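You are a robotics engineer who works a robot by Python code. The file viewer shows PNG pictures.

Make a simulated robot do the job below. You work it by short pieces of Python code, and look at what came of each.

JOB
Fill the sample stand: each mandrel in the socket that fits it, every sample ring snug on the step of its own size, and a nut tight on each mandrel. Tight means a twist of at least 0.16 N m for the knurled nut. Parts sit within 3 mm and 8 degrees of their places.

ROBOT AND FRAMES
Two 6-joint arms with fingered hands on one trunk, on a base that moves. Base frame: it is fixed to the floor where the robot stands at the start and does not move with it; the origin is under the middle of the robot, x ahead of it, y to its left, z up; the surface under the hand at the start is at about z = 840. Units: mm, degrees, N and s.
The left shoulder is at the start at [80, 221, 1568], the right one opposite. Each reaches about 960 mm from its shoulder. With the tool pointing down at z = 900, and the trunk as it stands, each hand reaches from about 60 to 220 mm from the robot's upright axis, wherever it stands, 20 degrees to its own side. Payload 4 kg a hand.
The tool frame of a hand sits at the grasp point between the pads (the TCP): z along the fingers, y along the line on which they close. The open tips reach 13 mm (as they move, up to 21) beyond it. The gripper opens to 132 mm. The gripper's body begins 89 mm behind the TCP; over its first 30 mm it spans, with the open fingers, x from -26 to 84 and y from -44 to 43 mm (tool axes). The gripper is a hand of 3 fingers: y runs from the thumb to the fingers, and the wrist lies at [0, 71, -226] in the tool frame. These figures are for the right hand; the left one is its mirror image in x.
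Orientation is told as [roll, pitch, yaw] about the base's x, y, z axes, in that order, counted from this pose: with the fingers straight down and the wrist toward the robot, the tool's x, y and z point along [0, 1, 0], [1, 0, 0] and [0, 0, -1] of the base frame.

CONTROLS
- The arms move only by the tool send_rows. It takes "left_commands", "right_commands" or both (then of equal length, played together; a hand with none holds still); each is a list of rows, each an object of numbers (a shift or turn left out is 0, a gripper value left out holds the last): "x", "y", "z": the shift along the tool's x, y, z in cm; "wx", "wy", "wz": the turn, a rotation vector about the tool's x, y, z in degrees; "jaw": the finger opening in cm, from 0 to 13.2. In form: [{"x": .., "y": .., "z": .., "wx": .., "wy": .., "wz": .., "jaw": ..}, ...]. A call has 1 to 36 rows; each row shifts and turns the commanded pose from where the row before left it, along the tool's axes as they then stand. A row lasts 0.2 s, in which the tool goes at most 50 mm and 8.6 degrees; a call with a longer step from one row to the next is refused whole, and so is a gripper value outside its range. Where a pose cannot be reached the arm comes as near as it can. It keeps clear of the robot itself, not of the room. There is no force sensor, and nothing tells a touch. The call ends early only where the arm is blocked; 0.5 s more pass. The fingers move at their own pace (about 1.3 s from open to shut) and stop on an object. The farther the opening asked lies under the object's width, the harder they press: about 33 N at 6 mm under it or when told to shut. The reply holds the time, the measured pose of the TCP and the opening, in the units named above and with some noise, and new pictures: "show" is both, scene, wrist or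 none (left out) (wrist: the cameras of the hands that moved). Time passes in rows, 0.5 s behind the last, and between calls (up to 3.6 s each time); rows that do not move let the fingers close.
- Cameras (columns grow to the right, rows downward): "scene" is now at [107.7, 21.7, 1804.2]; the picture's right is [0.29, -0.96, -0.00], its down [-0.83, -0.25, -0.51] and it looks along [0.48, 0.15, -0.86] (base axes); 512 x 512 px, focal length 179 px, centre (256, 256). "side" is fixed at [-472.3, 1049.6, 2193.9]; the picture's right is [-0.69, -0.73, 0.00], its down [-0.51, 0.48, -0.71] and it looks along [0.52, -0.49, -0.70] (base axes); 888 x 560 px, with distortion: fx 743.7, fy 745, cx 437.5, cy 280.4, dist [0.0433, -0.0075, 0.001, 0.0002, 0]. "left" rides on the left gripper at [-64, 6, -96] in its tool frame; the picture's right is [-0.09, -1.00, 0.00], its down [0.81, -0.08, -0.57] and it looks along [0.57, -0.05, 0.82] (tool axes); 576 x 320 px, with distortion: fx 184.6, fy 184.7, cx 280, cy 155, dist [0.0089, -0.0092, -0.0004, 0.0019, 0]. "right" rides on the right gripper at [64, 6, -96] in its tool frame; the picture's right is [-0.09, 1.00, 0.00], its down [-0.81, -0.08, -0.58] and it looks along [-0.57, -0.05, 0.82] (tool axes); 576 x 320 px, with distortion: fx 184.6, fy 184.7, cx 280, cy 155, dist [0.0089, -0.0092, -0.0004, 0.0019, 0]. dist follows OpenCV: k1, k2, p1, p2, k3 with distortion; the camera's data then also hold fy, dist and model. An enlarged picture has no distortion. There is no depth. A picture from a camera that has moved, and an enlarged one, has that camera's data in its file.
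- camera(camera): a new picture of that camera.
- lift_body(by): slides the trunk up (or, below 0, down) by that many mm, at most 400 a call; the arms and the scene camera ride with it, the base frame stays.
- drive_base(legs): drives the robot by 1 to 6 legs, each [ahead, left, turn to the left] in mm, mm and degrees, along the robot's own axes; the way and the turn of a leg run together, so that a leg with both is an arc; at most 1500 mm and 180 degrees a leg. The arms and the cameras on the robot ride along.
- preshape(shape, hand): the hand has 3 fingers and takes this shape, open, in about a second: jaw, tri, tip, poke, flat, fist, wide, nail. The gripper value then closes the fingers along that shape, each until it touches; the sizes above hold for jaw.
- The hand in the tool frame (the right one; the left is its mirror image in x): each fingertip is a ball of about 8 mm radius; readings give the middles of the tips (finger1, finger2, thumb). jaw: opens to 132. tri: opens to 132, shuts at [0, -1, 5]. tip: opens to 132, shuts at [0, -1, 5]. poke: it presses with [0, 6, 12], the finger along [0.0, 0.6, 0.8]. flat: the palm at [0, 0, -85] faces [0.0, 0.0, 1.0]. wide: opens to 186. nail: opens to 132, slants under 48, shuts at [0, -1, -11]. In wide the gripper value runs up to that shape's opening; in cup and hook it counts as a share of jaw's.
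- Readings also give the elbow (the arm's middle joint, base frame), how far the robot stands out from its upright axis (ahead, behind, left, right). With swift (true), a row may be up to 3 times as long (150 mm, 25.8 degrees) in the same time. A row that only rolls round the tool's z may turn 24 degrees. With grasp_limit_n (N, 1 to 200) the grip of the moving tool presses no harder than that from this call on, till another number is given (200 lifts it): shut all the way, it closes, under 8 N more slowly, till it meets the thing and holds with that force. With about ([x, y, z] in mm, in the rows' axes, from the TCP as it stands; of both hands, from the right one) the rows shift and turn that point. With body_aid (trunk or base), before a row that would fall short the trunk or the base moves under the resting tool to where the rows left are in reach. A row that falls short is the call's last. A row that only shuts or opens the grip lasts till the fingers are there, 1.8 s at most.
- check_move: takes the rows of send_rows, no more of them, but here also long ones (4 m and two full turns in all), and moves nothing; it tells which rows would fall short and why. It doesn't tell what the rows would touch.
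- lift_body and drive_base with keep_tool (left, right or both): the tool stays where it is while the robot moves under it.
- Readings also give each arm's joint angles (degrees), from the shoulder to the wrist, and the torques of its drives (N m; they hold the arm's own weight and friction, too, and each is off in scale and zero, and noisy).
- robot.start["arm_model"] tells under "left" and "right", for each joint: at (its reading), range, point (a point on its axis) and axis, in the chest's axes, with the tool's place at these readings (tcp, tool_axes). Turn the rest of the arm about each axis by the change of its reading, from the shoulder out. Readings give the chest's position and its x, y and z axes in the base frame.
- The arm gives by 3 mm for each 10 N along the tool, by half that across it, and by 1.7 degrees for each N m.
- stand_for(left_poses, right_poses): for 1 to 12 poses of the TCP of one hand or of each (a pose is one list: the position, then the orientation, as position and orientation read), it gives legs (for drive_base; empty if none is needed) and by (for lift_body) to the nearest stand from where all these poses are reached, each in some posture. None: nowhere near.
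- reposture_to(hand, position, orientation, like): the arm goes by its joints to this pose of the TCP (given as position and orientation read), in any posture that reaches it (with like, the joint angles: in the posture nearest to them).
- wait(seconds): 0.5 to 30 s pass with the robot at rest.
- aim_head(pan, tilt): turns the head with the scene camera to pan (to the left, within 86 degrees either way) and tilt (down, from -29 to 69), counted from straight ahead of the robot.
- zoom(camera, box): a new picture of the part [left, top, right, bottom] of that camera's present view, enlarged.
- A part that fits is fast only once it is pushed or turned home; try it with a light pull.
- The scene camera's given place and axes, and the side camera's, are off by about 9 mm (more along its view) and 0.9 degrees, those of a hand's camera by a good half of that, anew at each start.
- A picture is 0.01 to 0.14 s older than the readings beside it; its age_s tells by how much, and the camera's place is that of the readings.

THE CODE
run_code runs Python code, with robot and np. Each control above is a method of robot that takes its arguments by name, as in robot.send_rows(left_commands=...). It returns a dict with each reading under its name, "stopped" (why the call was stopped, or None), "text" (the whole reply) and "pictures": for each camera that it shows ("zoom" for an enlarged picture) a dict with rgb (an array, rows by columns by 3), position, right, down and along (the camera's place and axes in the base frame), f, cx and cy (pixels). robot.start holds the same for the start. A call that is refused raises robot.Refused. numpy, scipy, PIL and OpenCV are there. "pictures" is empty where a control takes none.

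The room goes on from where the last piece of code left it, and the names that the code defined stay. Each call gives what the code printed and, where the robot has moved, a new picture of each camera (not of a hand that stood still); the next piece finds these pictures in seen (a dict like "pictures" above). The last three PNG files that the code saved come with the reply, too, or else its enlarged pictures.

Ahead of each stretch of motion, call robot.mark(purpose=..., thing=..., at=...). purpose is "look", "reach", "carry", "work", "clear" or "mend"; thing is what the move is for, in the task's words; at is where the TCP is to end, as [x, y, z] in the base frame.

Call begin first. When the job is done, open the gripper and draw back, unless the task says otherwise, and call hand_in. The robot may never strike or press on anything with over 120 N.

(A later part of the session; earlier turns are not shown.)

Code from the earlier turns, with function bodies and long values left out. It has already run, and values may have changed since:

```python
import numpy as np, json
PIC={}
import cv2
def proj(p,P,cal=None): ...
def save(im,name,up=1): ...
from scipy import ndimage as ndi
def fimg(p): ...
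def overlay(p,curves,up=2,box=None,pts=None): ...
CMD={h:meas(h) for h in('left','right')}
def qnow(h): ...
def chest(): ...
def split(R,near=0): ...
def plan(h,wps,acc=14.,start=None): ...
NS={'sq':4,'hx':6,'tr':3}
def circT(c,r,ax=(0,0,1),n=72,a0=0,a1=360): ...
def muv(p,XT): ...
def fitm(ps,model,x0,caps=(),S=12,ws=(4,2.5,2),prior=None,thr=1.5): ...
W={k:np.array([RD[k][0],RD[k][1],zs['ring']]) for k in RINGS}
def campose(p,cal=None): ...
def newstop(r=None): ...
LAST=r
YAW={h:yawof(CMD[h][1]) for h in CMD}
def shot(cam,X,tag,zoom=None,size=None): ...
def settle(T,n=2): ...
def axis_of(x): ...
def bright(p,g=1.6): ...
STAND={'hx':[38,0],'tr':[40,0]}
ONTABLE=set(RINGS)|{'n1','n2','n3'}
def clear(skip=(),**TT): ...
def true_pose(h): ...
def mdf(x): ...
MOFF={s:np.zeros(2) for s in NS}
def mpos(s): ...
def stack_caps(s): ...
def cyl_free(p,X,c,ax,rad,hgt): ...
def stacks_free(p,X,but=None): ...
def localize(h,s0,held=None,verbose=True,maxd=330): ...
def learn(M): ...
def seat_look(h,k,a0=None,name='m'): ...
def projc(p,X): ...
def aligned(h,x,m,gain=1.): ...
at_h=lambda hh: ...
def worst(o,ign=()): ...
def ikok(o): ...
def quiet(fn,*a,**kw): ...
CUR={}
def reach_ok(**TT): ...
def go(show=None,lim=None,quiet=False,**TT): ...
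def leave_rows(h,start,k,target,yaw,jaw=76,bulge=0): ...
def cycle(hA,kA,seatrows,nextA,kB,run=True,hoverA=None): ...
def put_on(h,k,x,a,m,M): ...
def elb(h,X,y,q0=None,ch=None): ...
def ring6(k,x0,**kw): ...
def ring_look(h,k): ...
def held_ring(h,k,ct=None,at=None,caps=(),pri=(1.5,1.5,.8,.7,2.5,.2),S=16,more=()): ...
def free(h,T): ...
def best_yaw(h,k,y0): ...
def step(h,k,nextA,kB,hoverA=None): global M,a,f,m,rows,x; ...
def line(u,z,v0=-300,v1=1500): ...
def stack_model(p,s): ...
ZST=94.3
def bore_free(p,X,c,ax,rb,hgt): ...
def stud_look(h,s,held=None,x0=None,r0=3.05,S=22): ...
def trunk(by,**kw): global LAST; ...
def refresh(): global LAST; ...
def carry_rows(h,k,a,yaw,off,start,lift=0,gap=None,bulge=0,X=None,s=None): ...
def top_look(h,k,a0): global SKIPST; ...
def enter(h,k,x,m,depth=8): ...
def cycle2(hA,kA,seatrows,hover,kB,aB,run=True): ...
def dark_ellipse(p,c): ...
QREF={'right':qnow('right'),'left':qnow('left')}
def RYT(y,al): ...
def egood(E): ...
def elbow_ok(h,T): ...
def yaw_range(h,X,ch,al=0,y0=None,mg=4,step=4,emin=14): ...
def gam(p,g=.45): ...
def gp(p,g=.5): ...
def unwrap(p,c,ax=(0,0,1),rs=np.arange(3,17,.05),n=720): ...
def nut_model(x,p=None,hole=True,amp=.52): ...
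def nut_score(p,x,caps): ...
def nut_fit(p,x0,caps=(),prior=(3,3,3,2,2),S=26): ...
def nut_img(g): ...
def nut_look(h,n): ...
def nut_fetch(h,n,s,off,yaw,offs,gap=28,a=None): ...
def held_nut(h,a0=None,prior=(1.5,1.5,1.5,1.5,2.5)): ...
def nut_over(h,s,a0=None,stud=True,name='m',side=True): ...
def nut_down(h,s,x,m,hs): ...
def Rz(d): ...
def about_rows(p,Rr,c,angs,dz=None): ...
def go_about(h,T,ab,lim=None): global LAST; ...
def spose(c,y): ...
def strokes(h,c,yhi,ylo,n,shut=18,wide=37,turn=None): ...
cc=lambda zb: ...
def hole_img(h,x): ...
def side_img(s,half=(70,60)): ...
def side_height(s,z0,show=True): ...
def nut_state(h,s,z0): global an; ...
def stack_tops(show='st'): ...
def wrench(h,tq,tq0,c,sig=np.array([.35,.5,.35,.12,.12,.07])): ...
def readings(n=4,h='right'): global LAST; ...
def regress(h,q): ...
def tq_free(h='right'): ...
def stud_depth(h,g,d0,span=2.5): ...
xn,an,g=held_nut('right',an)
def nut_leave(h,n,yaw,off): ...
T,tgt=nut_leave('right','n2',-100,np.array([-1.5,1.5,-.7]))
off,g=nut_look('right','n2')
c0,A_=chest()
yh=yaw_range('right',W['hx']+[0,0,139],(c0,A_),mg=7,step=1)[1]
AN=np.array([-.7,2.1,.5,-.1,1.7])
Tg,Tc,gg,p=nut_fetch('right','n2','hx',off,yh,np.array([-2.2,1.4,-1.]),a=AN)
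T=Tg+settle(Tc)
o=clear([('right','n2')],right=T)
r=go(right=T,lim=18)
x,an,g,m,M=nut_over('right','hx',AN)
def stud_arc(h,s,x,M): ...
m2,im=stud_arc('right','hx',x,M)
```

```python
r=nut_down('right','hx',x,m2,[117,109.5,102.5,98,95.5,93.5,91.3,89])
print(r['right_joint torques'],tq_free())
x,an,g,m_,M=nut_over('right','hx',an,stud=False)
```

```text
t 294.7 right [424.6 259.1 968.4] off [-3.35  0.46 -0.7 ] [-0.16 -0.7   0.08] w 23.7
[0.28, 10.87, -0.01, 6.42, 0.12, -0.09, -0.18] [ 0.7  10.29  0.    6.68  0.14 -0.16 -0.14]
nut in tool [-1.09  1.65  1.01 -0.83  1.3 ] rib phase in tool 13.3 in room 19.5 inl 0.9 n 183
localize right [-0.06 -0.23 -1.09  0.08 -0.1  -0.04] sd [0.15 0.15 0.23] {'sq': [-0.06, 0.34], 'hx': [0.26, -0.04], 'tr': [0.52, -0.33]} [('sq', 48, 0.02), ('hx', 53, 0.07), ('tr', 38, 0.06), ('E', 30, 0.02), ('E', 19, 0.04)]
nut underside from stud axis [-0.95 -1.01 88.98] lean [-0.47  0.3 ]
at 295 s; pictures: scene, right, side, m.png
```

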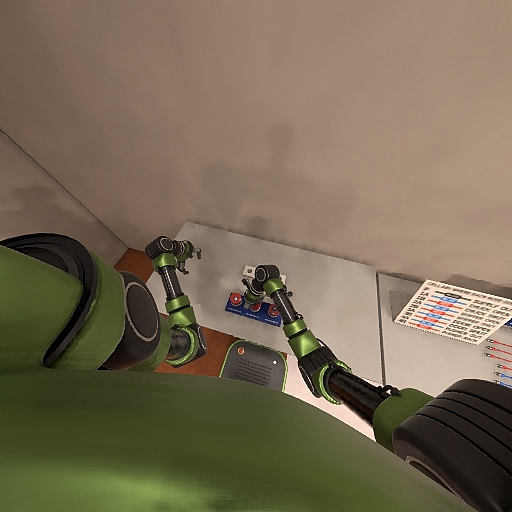

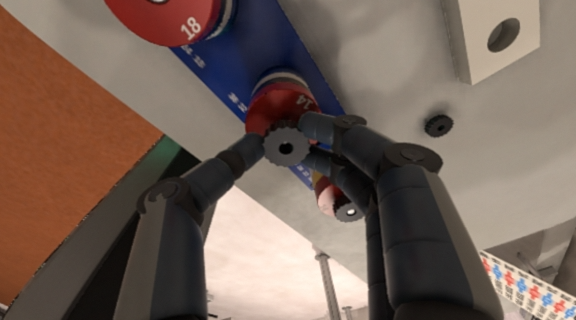

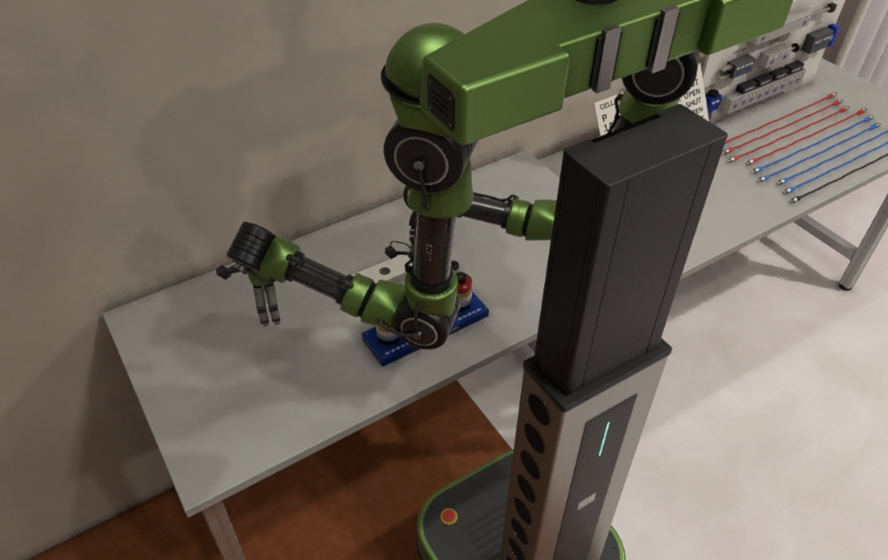

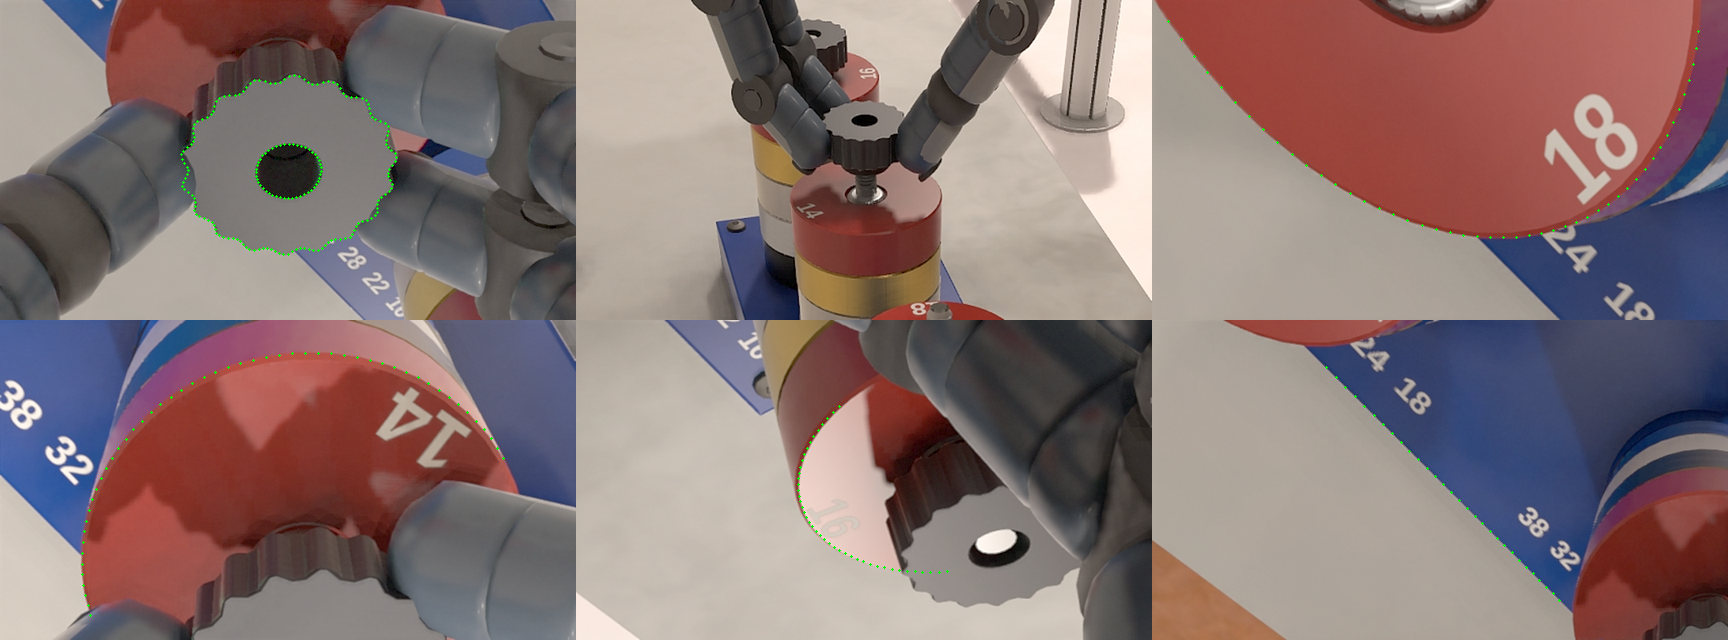

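```python
def first_stroke(h,ylo):
    H=CUR['H'];T=[H(86.3),H(84),H(82.7)];p,Rr,_=T[-1];c=p+Rr@(an[:3]+[.8,0,-1.2]);tot=ylo-split(Rr,YAW[h])[0];n=int(np.ceil(-tot/8.4+.8))
    w=np.ones(n);w[0]=w[-1]=.6;T+=about_rows(p,Rr,c,tot*np.cumsum(w)/w.sum(),np.linspace(0,-.3,n))
    o=clear([(h,CUR['s'])],**{h:T});assert worst(o,[])>10 and ikok(o) and free(h,T)
    robot.mark(purpose='work',thing='knurled nut',at=T[-1][0].tolist())
    r=go(**{h:T});newstop();print('turned',tot,wrench(h,r[h+'_joint torques'],tq_free(),W[CUR['s']]+[0,0,92])[0]);return -tot
TURN=first_stroke('right',-131)
x,an,g,m_,M=nut_over('right','hx',an,stud=False);d=stud_depth('right',g,5.8,1.5);z,im=side_height('hx',100)
print(true_pose('right')[0]-CMD['right'][0])
```

```text
15 rows {'right ik': (np.float64(0.0), np.float64(9.6)), 'r-tr': (42.7, 13), 'r-sq': (42.0, 9)}
t 298.3 right [426.3 258.2 962.6] off [-3.93 -0.14  0.1 ] [ 0.12 -0.46  0.29] w 23.6
turned -87.01476492394985 [ 1.52 -0.55 -4.2  -0.07  0.02 -0.1 ]
nut in tool [-1.44  1.78  0.68 -0.86  1.14] rib phase in tool 14.6 in room 13.8 inl 0.78 n 184
localize right [ 0.54 -1.28 -0.57  0.07 -0.06  0.09] sd [0.14 0.16 0.18] {'sq': [0.05, 0.55], 'hx': [0.3, -0.2], 'tr': [0.31, -0.17]} [('sq', 27, 0.02), ('hx', 48, 0.05), ('tr', 90, 0.11), ('E', 18, 0.1), ('E', 7, 0.35)]
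nut underside from stud axis [-0.74  0.44 84.44] lean [-0.24 -0.23]
stud end below nut top 7.35 side 0.40 r 2.97 score 3
side view: nut top 99.27 sideways 2.51 inl 0.86 0.68
[-2.68  0.86 -0.2 ]
at 298 s; pictures: scene, right, side, m.png
```

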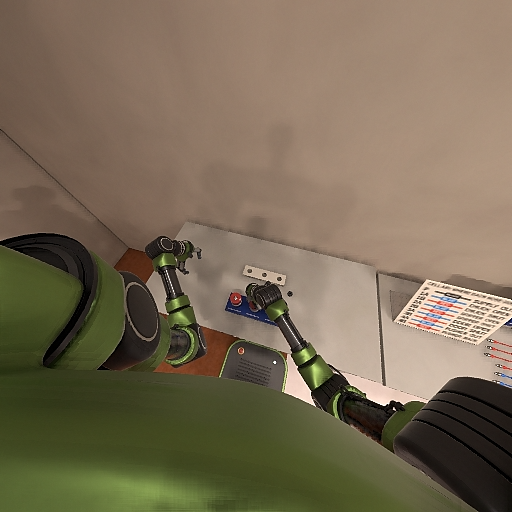

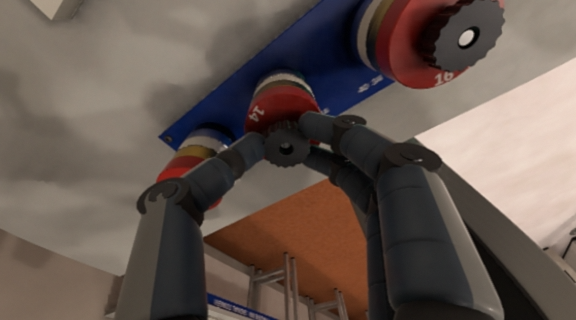

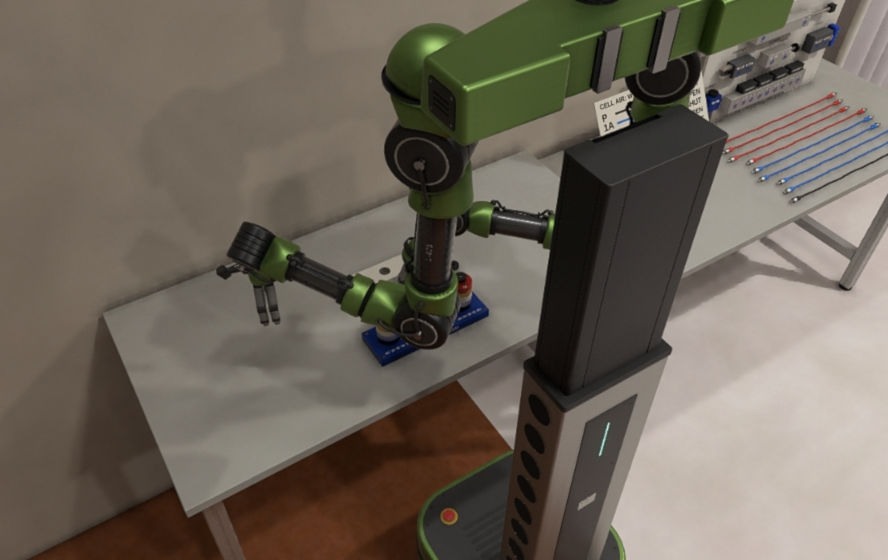

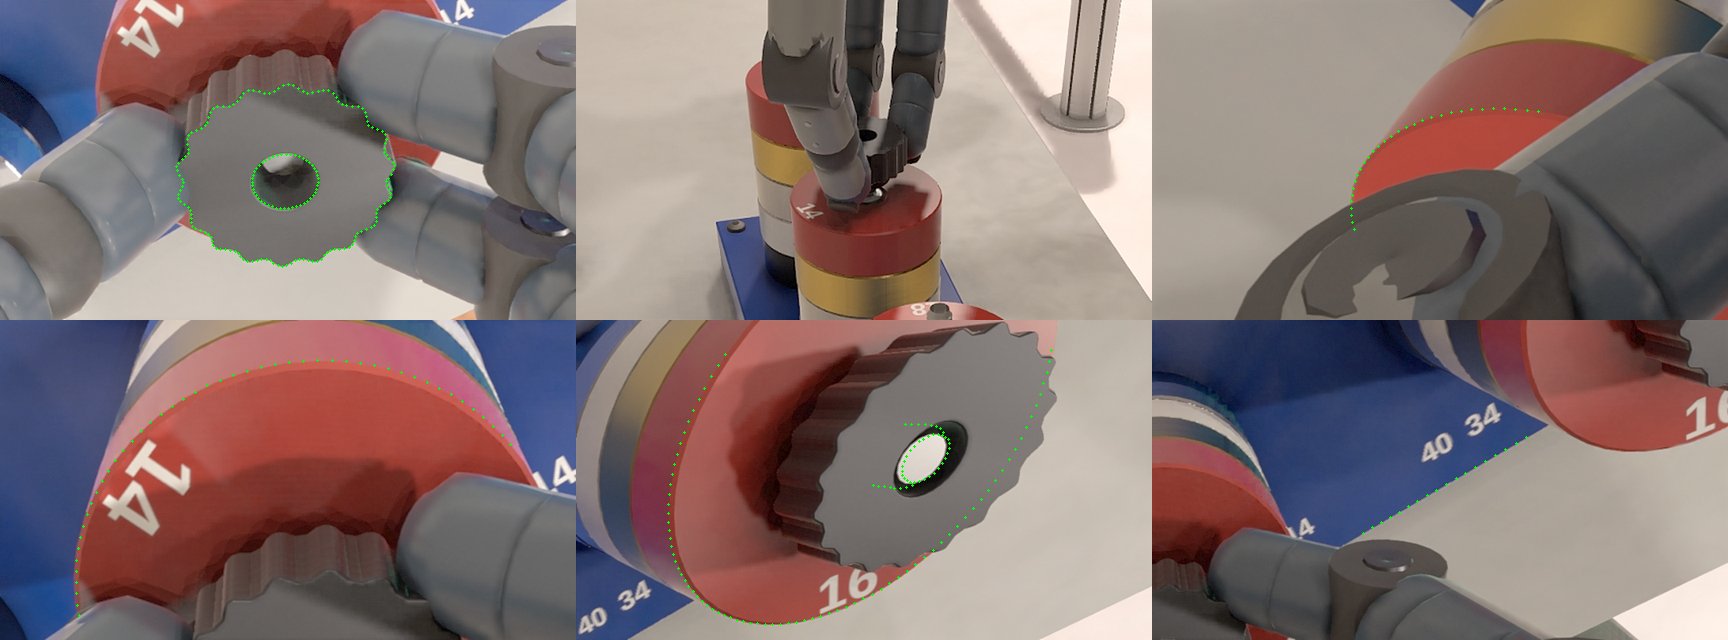

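```python
AB=np.array([.1,1.9,0.]);OFFN=np.array([-2.7,.8,-1.8]);mt=W['hx']+[.2,-.15,0]
print(cc(84),CMD['right'][0]+CMD['right'][1]@(an[:3]+[.8,0,-1.2]))
def run3(n,yhi,ylo,zb,lim=None):
    global an,TURN,g,xn
    s=CUR['s'];T=strokes('right',cc(zb),yhi,ylo,n);o=quiet(clear,[('right',s)],right=T);assert worst(o,[])>10 and ikok(o) and free('right',T),o
    robot.mark(purpose='work',thing='knurled nut',at=T[-1][0].tolist())
    r=go_about('right',T,AB,lim);TURN+=n*(yhi-ylo);xn,an,g=held_nut('right',an)
    print('turned in all',TURN,'wrench',wrench('right',r['right_joint torques'],tq_free(),W[s]+[0,0,92])[0],r['right_fingertips'])
    dd=stud_depth('right',g,max(6.35-TURN/360*1.25*.975,1.4),1.)
    save(np.hstack([cv2.resize(nut_img(g),(864,480)),cv2.resize(side_img(s,(80,60)),(640,480))]),'h');return dd
d=run3(3,-33,-131,83.8)
```

```text
[428.68 257.66 963.72] [428.59 257.42 963.06]
t 311.5 [427.3 259.4 962.5] off [-2.55  0.24 -1.01] [ 0.23 -0.65  0.3 ] w 23.4 tq [-0.02, 7.11, 0.05, 7.6, -0.09, 0.68, -0.03]
nut in tool [-0.55  2.17 -0.05 -0.76  0.54] rib phase in tool 18.3 in room 17.5 inl 0.75 n 182
turned in all 381.0147649239499 wrench [-0.24  1.2  -0.01 -0.09 -0.05 -0.1 ] [[12.2, 18.1, 5.2], [-12.7, 19.1, 4.5], [-0.7, -19.6, 3.2]]
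stud end below nut top 5.09 side 0.00 r 2.97 score 52
at 311 s; pictures: scene, side, h.png
```

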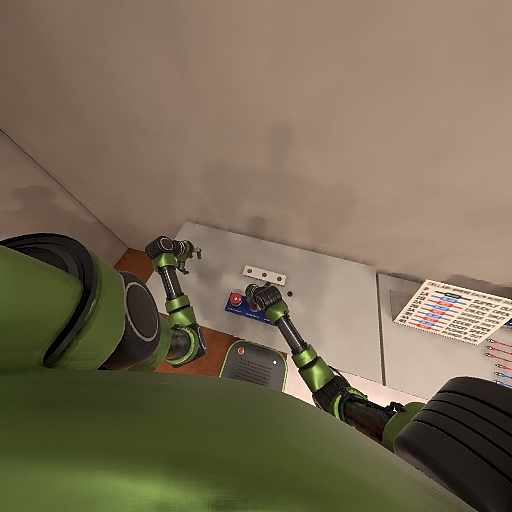

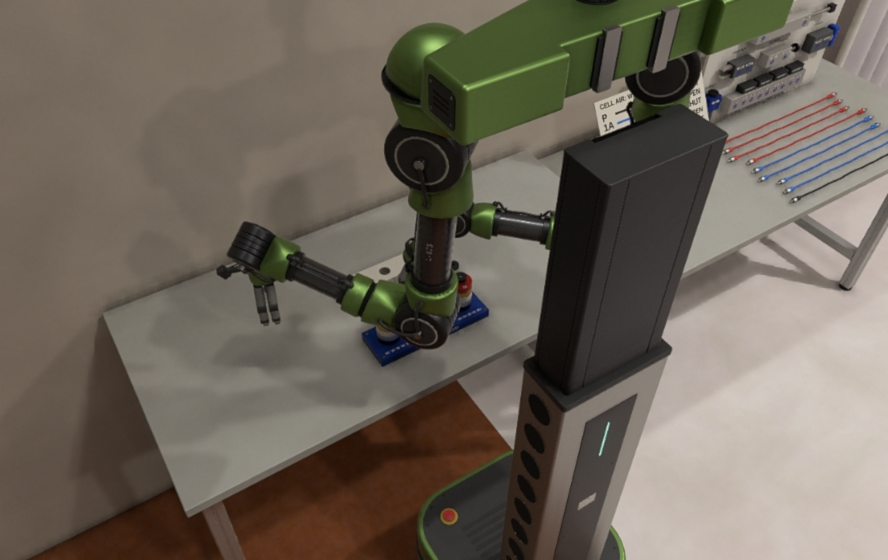

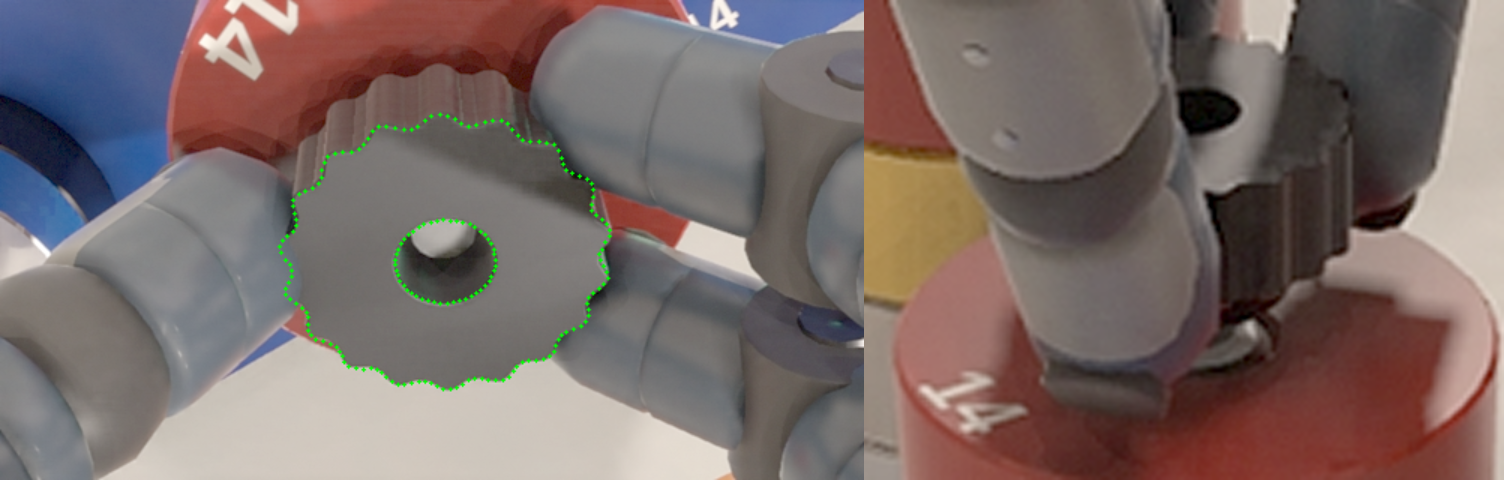

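```python
d=run3(3,-33,-131,82.7);assert 3.7<d<4.5
d=run3(3,-33,-131,81.7)
```

```text
t 325.4 [425.9 259.2 961. ] off [-3.95  0.04 -1.41] [ 0.29 -0.57  0.2 ] w 23.5 tq [0.23, 6.59, -0.06, 7.63, -0.34, 0.79, -0.21]
nut in tool [-0.08  2.06  0.13 -0.89  0.22] rib phase in tool 8.7 in room 7.8 inl 0.76 n 185
turned in all 675.0147649239499 wrench [ 0.44  0.5  -0.53 -0.06 -0.11 -0.01] [[12.2, 18.1, 5.2], [-12.4, 18.0, 5.4], [-0.7, -19.6, 3.2]]
stud end below nut top 4.11 side 0.10 r 2.97 score 62
t 339.1 [426.1 260.3 960.2] off [-3.75  1.14 -1.21] [-0.01 -0.31  0.3 ] w 24.0 tq [0.0, 6.94, -0.5, 7.64, -0.05, 0.6, -0.08]
nut in tool [-1.23  2.22  0.25 -0.89  0.28] rib phase in tool 7.9 in room 7.2 inl 0.83 n 185
turned in all 969.0147649239499 wrench [-0.58  0.89  0.31 -0.07 -0.05 -0.02] [[11.7, 17.8, 4.9], [-11.9, 18.8, 5.1], [-0.7, -19.6, 3.2]]
stud end below nut top 3.09 side 0.10 r 2.97 score 76
at 339 s; pictures: scene, side, h.png
```

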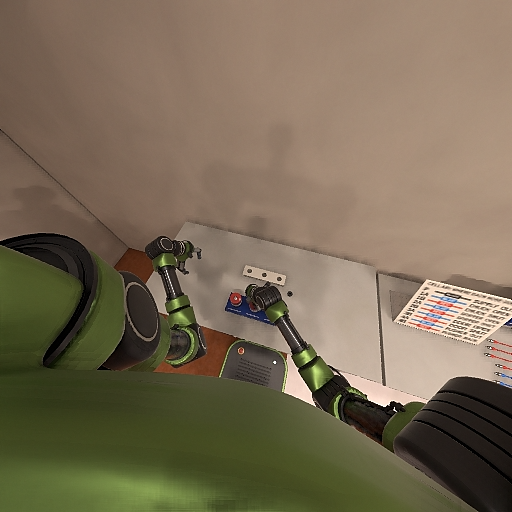

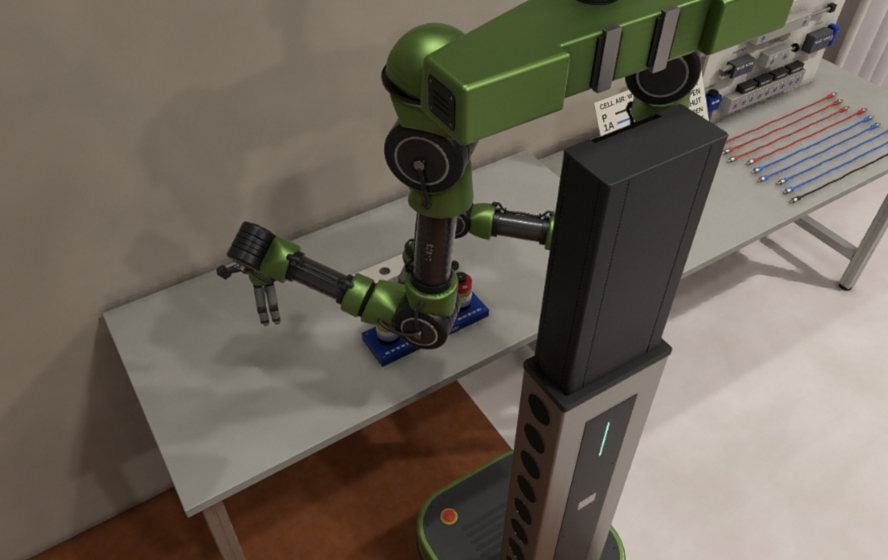

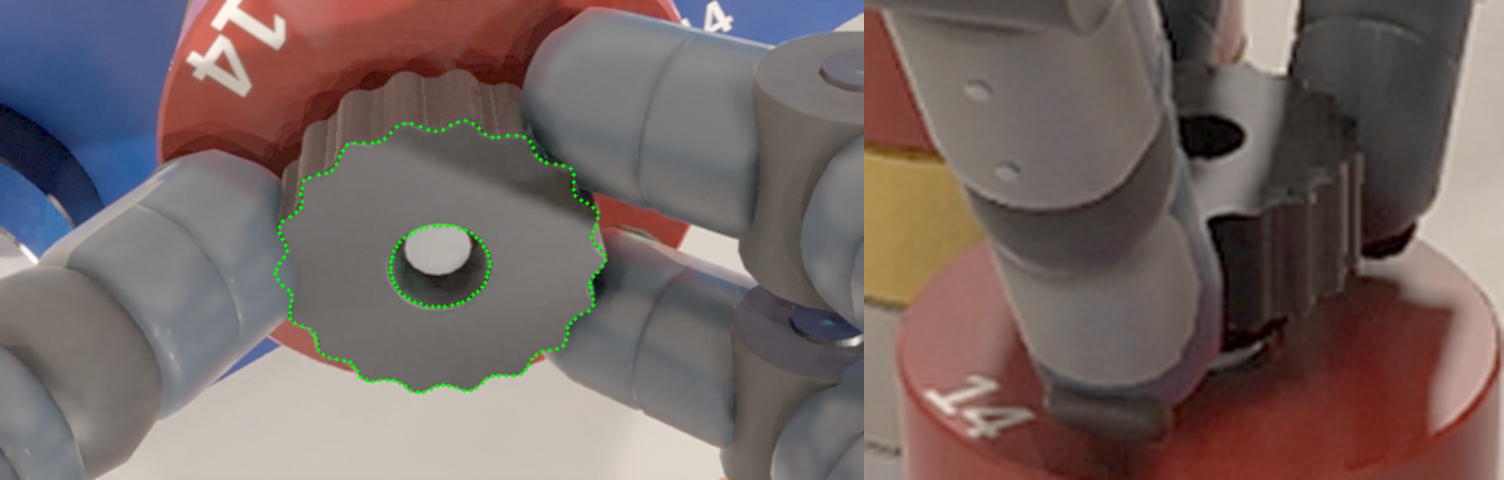

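```python
d=run3(3,-33,-131,80.7);assert 1.9<d<2.5 and abs(an[0]+.8)<2
d=run3(2,-33,-131,80.2)
```

```text
t 352.8 [426.4 260.5 959.8] off [-3.45  1.34 -0.61] [ 0.01 -0.59  0.3 ] w 22.8 tq [0.53, 6.0, 0.09, 7.67, -0.22, 0.53, -0.09]
nut in tool [-0.52  2.7   0.15 -0.79  0.5 ] rib phase in tool 18.7 in room 17.9 inl 0.83 n 184
turned in all 1263.0147649239498 wrench [-0.82 -0.43  0.49 -0.   -0.09 -0.09] [[12.2, 18.9, 4.7], [-11.9, 18.8, 5.1], [0.1, -18.4, 3.0]]
stud end below nut top 2.30 side 0.10 r 3.03 score 82
t 362.6 [426.6 259.1 957.9] off [-3.25 -0.06 -2.01] [ 0.01 -0.59  0.3 ] w 25.2 tq [0.05, 7.84, -0.09, 9.26, 0.07, 0.86, 0.1]
nut in tool [-0.71  2.12  0.47 -0.71  0.21] rib phase in tool 13.5 in room 12.7 inl 0.83 n 181
turned in all 1459.0147649239498 wrench [-1.27  0.84  4.22 -0.04 -0.09 -0.22] [[11.5, 18.4, 3.3], [-12.0, 18.9, 3.5], [0.1, -18.4, 3.0]]
stud end below nut top 1.69 side 0.00 r 3.10 score 81
at 363 s; pictures: scene, side, h.png
```

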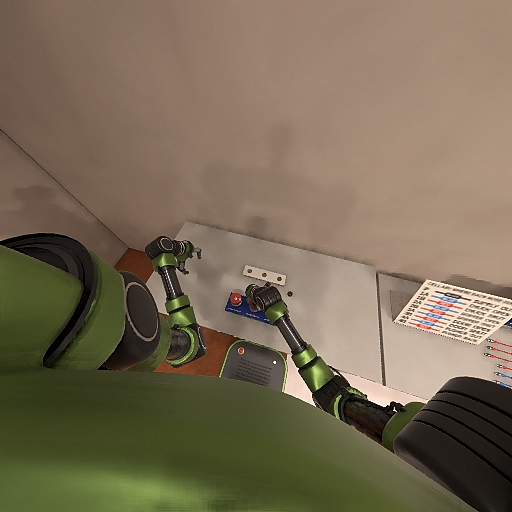

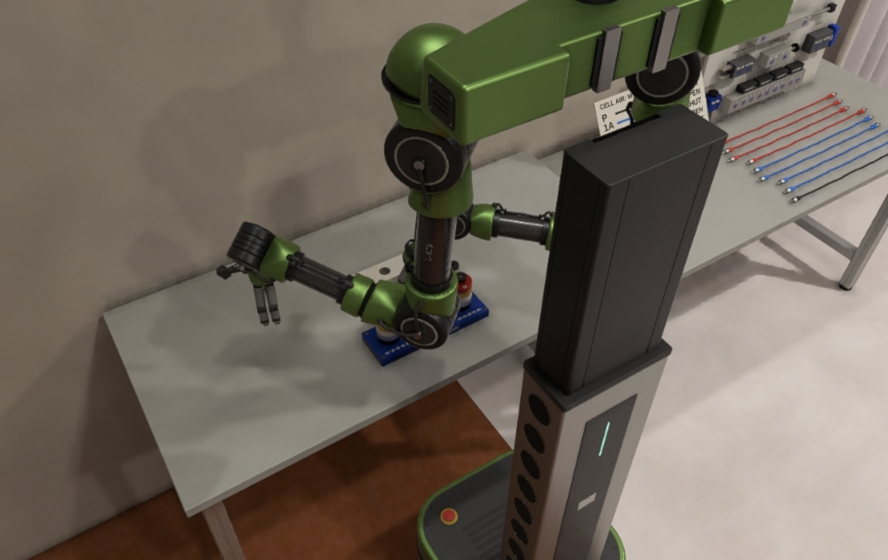

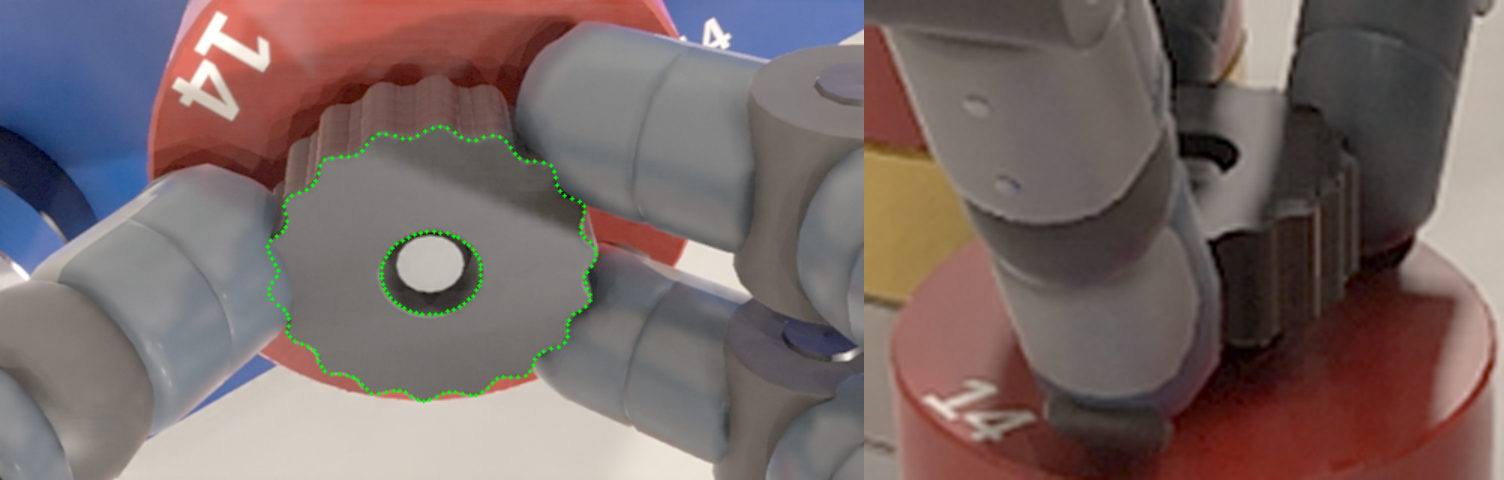

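```python
AB=np.array([.9,1.9,0.])
def twist_read(s,n=2):
    global an,g,xn
    tq=readings(n);w=wrench('right',tq,tq_free(),W[s]+[0,0,92])[0]
    xn,an,g=held_nut('right',an,prior=(3,2,1.5,1.5,2.5));print('wrench',w,LAST['right_fingertips'])
    save(np.hstack([cv2.resize(nut_img(g),(864,480)),cv2.resize(side_img(s,(80,60)),(640,480))]),'h');return w
CF=cc(80.3);T=strokes('right',CF,-40,-85,1,shut=10,turn=6)
r=go_about('right',T,AB,lim=200);w=twist_read('hx',0)
```

```text
t 367.7 [423.  261.6 959.8] off [-4.62  2.13 -0.22] [-0.14  0.04  0.5 ] w 24.7 tq [1.05, 8.98, 0.15, 7.73, 0.1, 0.46, 0.1]
Traceback (most recent call last):
  File "code149", line 8, in <module>
    r=go_about('right',T,AB,lim=200);w=twist_read('hx',0)
                                       ~~~~~~~~~~^^^^^^^^
  File "code149", line 4, in twist_read
    tq=readings(n);w=wrench('right',tq,tq_free(),W[s]+[0,0,92])[0]
  File "code139", line 6, in readings
    LAST=r;newstop();tq=np.array(tq);print(tq,np.array(yw)-YAW[h]);return tq.mean(0)
         ^
UnboundLocalError: cannot access local variable 'r' where it is not associated with a value
at 368 s; pictures: scene, right, side
```

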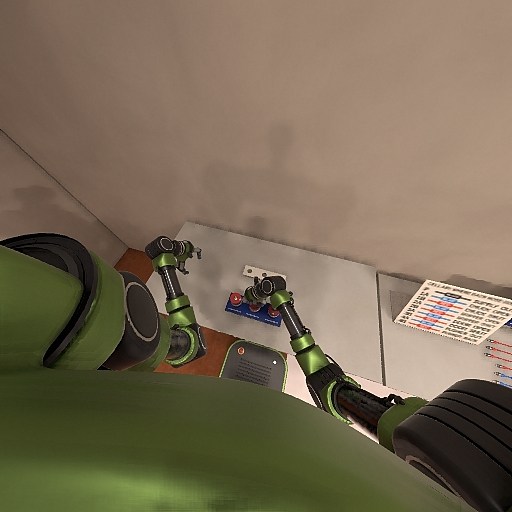

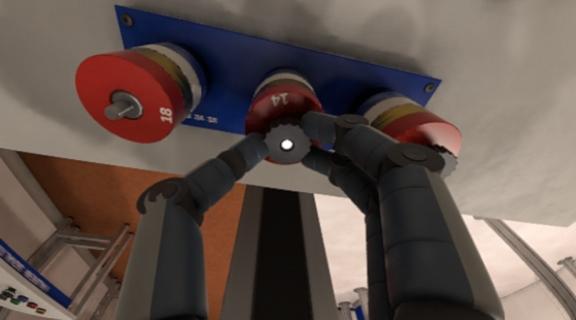

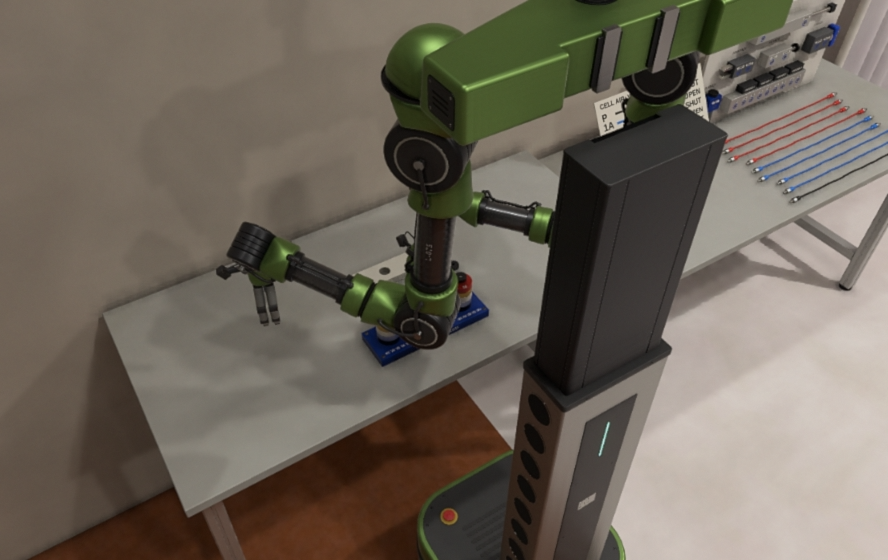

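```python
_readings=readings
def readings(n=2,h='right'): return _readings(n,h) if n else np.array(LAST[h+'_joint torques'])
w=twist_read('hx',0)
```

```text
nut in tool [ 0.91  2.38  0.91 -0.89  0.53] rib phase in tool 10.8 in room 16.3 inl 0.72 n 167
wrench [ 0.29 -0.22  1.63 -0.05 -0.01 -0.36] [[12.1, 19.0, 3.9], [-12.0, 18.9, 3.5], [0.7, -18.3, 2.2]]
at 368 s; pictures: h.png
```

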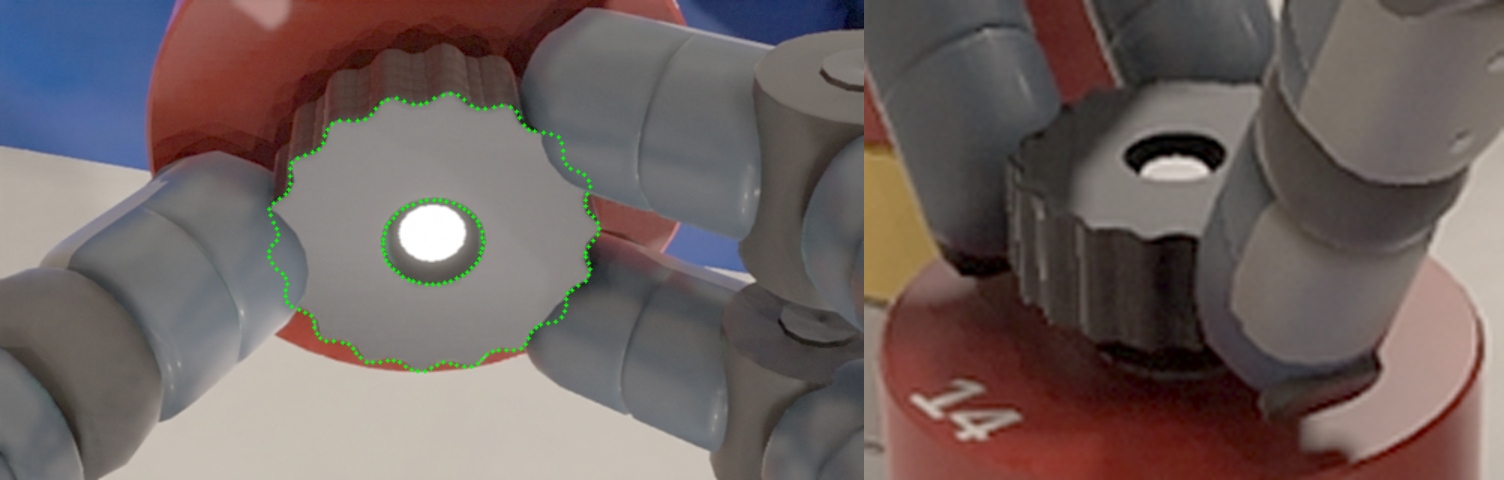

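```python
T=[spose(CF,y) for y in(-91,-97)]
r=go_about('right',T,AB);w=twist_read('hx',2)
```

```text
t 368.6 [423.9 262.3 959.6] off [-4.12  2.65 -0.42] [ 0.13 -0.26  0.9 ] w 24.7 tq [0.53, 6.04, -0.41, 7.32, -0.04, 0.19, 0.33]
[[ 0.53  6.04 -0.41  7.32 -0.04  0.19  0.33]
 [ 0.82  5.87 -0.13  7.14  0.17  0.    0.37]
 [ 1.07  6.16 -0.16  6.95  0.17  0.03  0.45]] [0.9 0.9 0.9]
nut in tool [ 0.29  2.68  1.2  -0.77  0.39] rib phase in tool 1.4 in room 15.5 inl 0.71 n 161
wrench [-2.34 -1.26  0.93 -0.02 -0.07 -0.48] [[11.7, 19.0, 4.6], [-12.0, 18.9, 3.5], [0.7, -18.3, 2.2]]
at 370 s; pictures: scene, right, side, h.png
```

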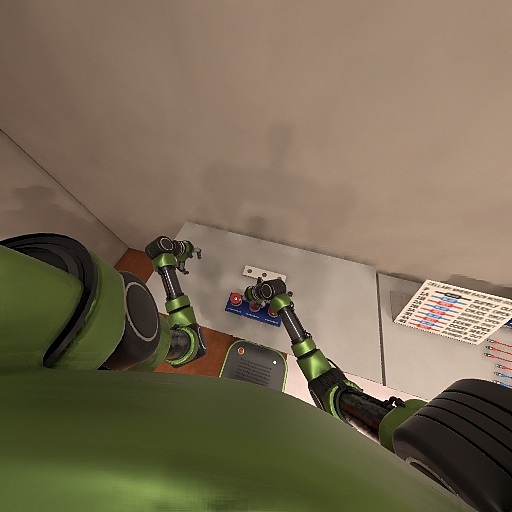

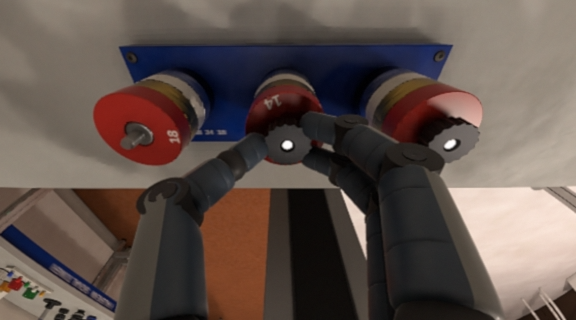

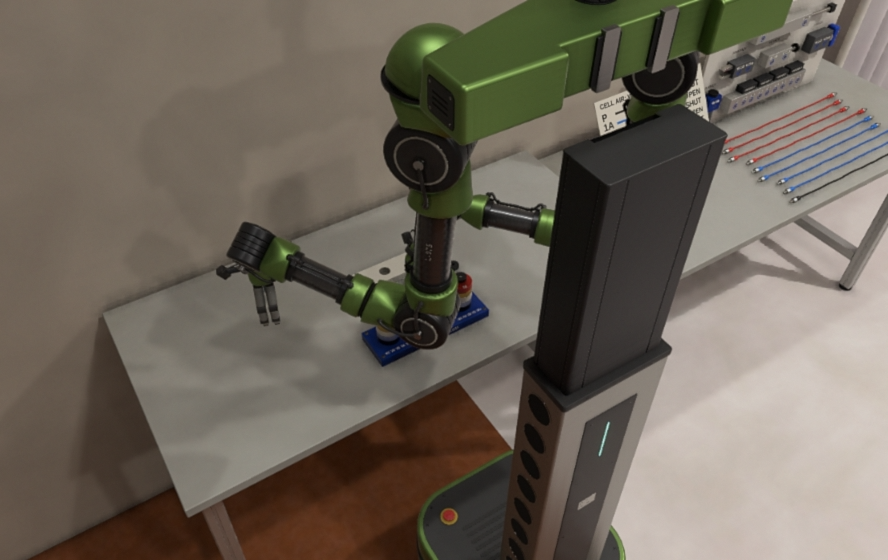

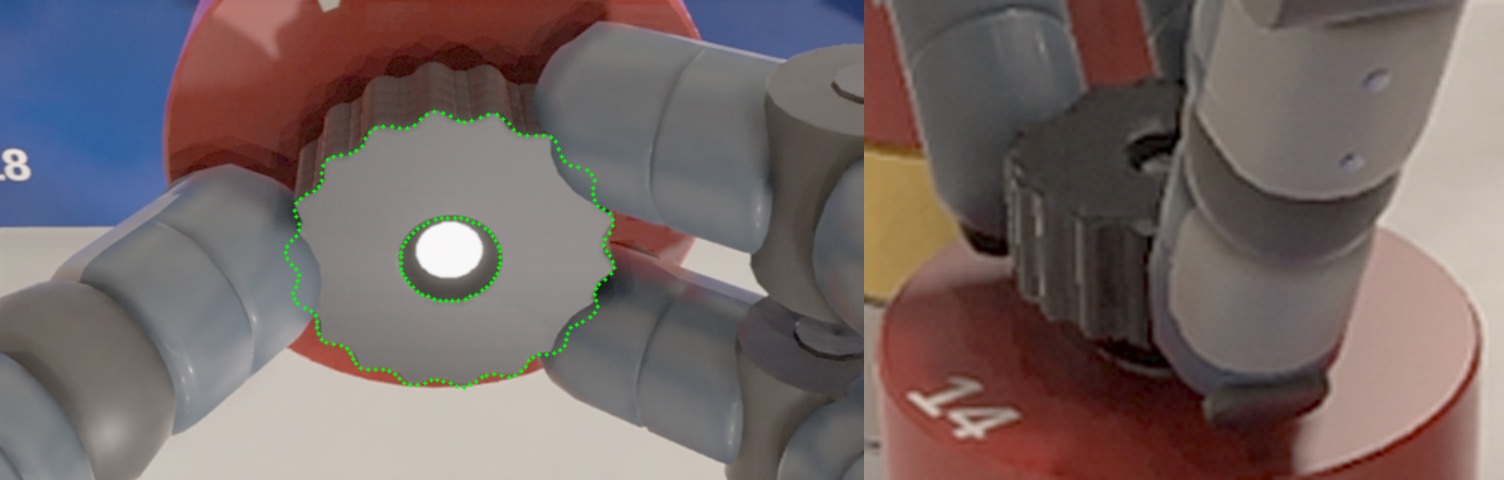

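```python
T,tgt=nut_leave('right','n1',-95,np.array([-2.,1.5,-1.]));o=clear([('right','hx')],right=T)
assert worst(o,[])>7 and ikok(o) and free('right',T)
robot.mark(purpose='reach',thing='third knurled nut',at=tgt.tolist())
r=go(right=T,lim=18);newstop();off,g=nut_look('right','n1');save(nut_img(g),'nut');st=stack_tops()
c0,A_=chest();QREF['right']=qnow('right');yh=yaw_range('right',W['sq']+[0,0,141],(c0,A_),mg=7,step=1)[1]
Tg,Tc,gg,p=nut_fetch('right','n1','sq',off,yh,np.array([-3.2,1.4,-1.5]),gap=29.5,a=AN);T=Tg+settle(Tc)
o=clear([('right','n1')],right=T);print(yh,off,o['arms'],free('right',T),reach_ok(right=T)[0])
```

```text
12 rows {'right ik': (np.float64(0.0), np.float64(30.2)), 'r-tr': (32.6, 0), 'r-sq': (30.4, 0), 'r-parts': (31.2, 10)}
t 373.7 right [524.3  67.6 894.9] off [-3.47  1.18  0.1 ] [-0.04 -0.4  -0.1 ] w 49.9
n1 seen at [-1.31  0.63 -0.36] inl 0.88 dz -0.28 0.01
{'tr': array([-0.13,  0.02]), 'hx': array([ 0.08, -0.41]), 'sq': array([0.09, 0.03])}
22 rows {'right ik': (np.float64(0.0), np.float64(7.7)), 'r-hx': (46.4, 15), 'r-sq': (32.5, 18)}
-28 [-2.67  0.29  0.52] (117.1, 21) True True
at 374 s; pictures: scene, right, side, nut.png, st.png
```

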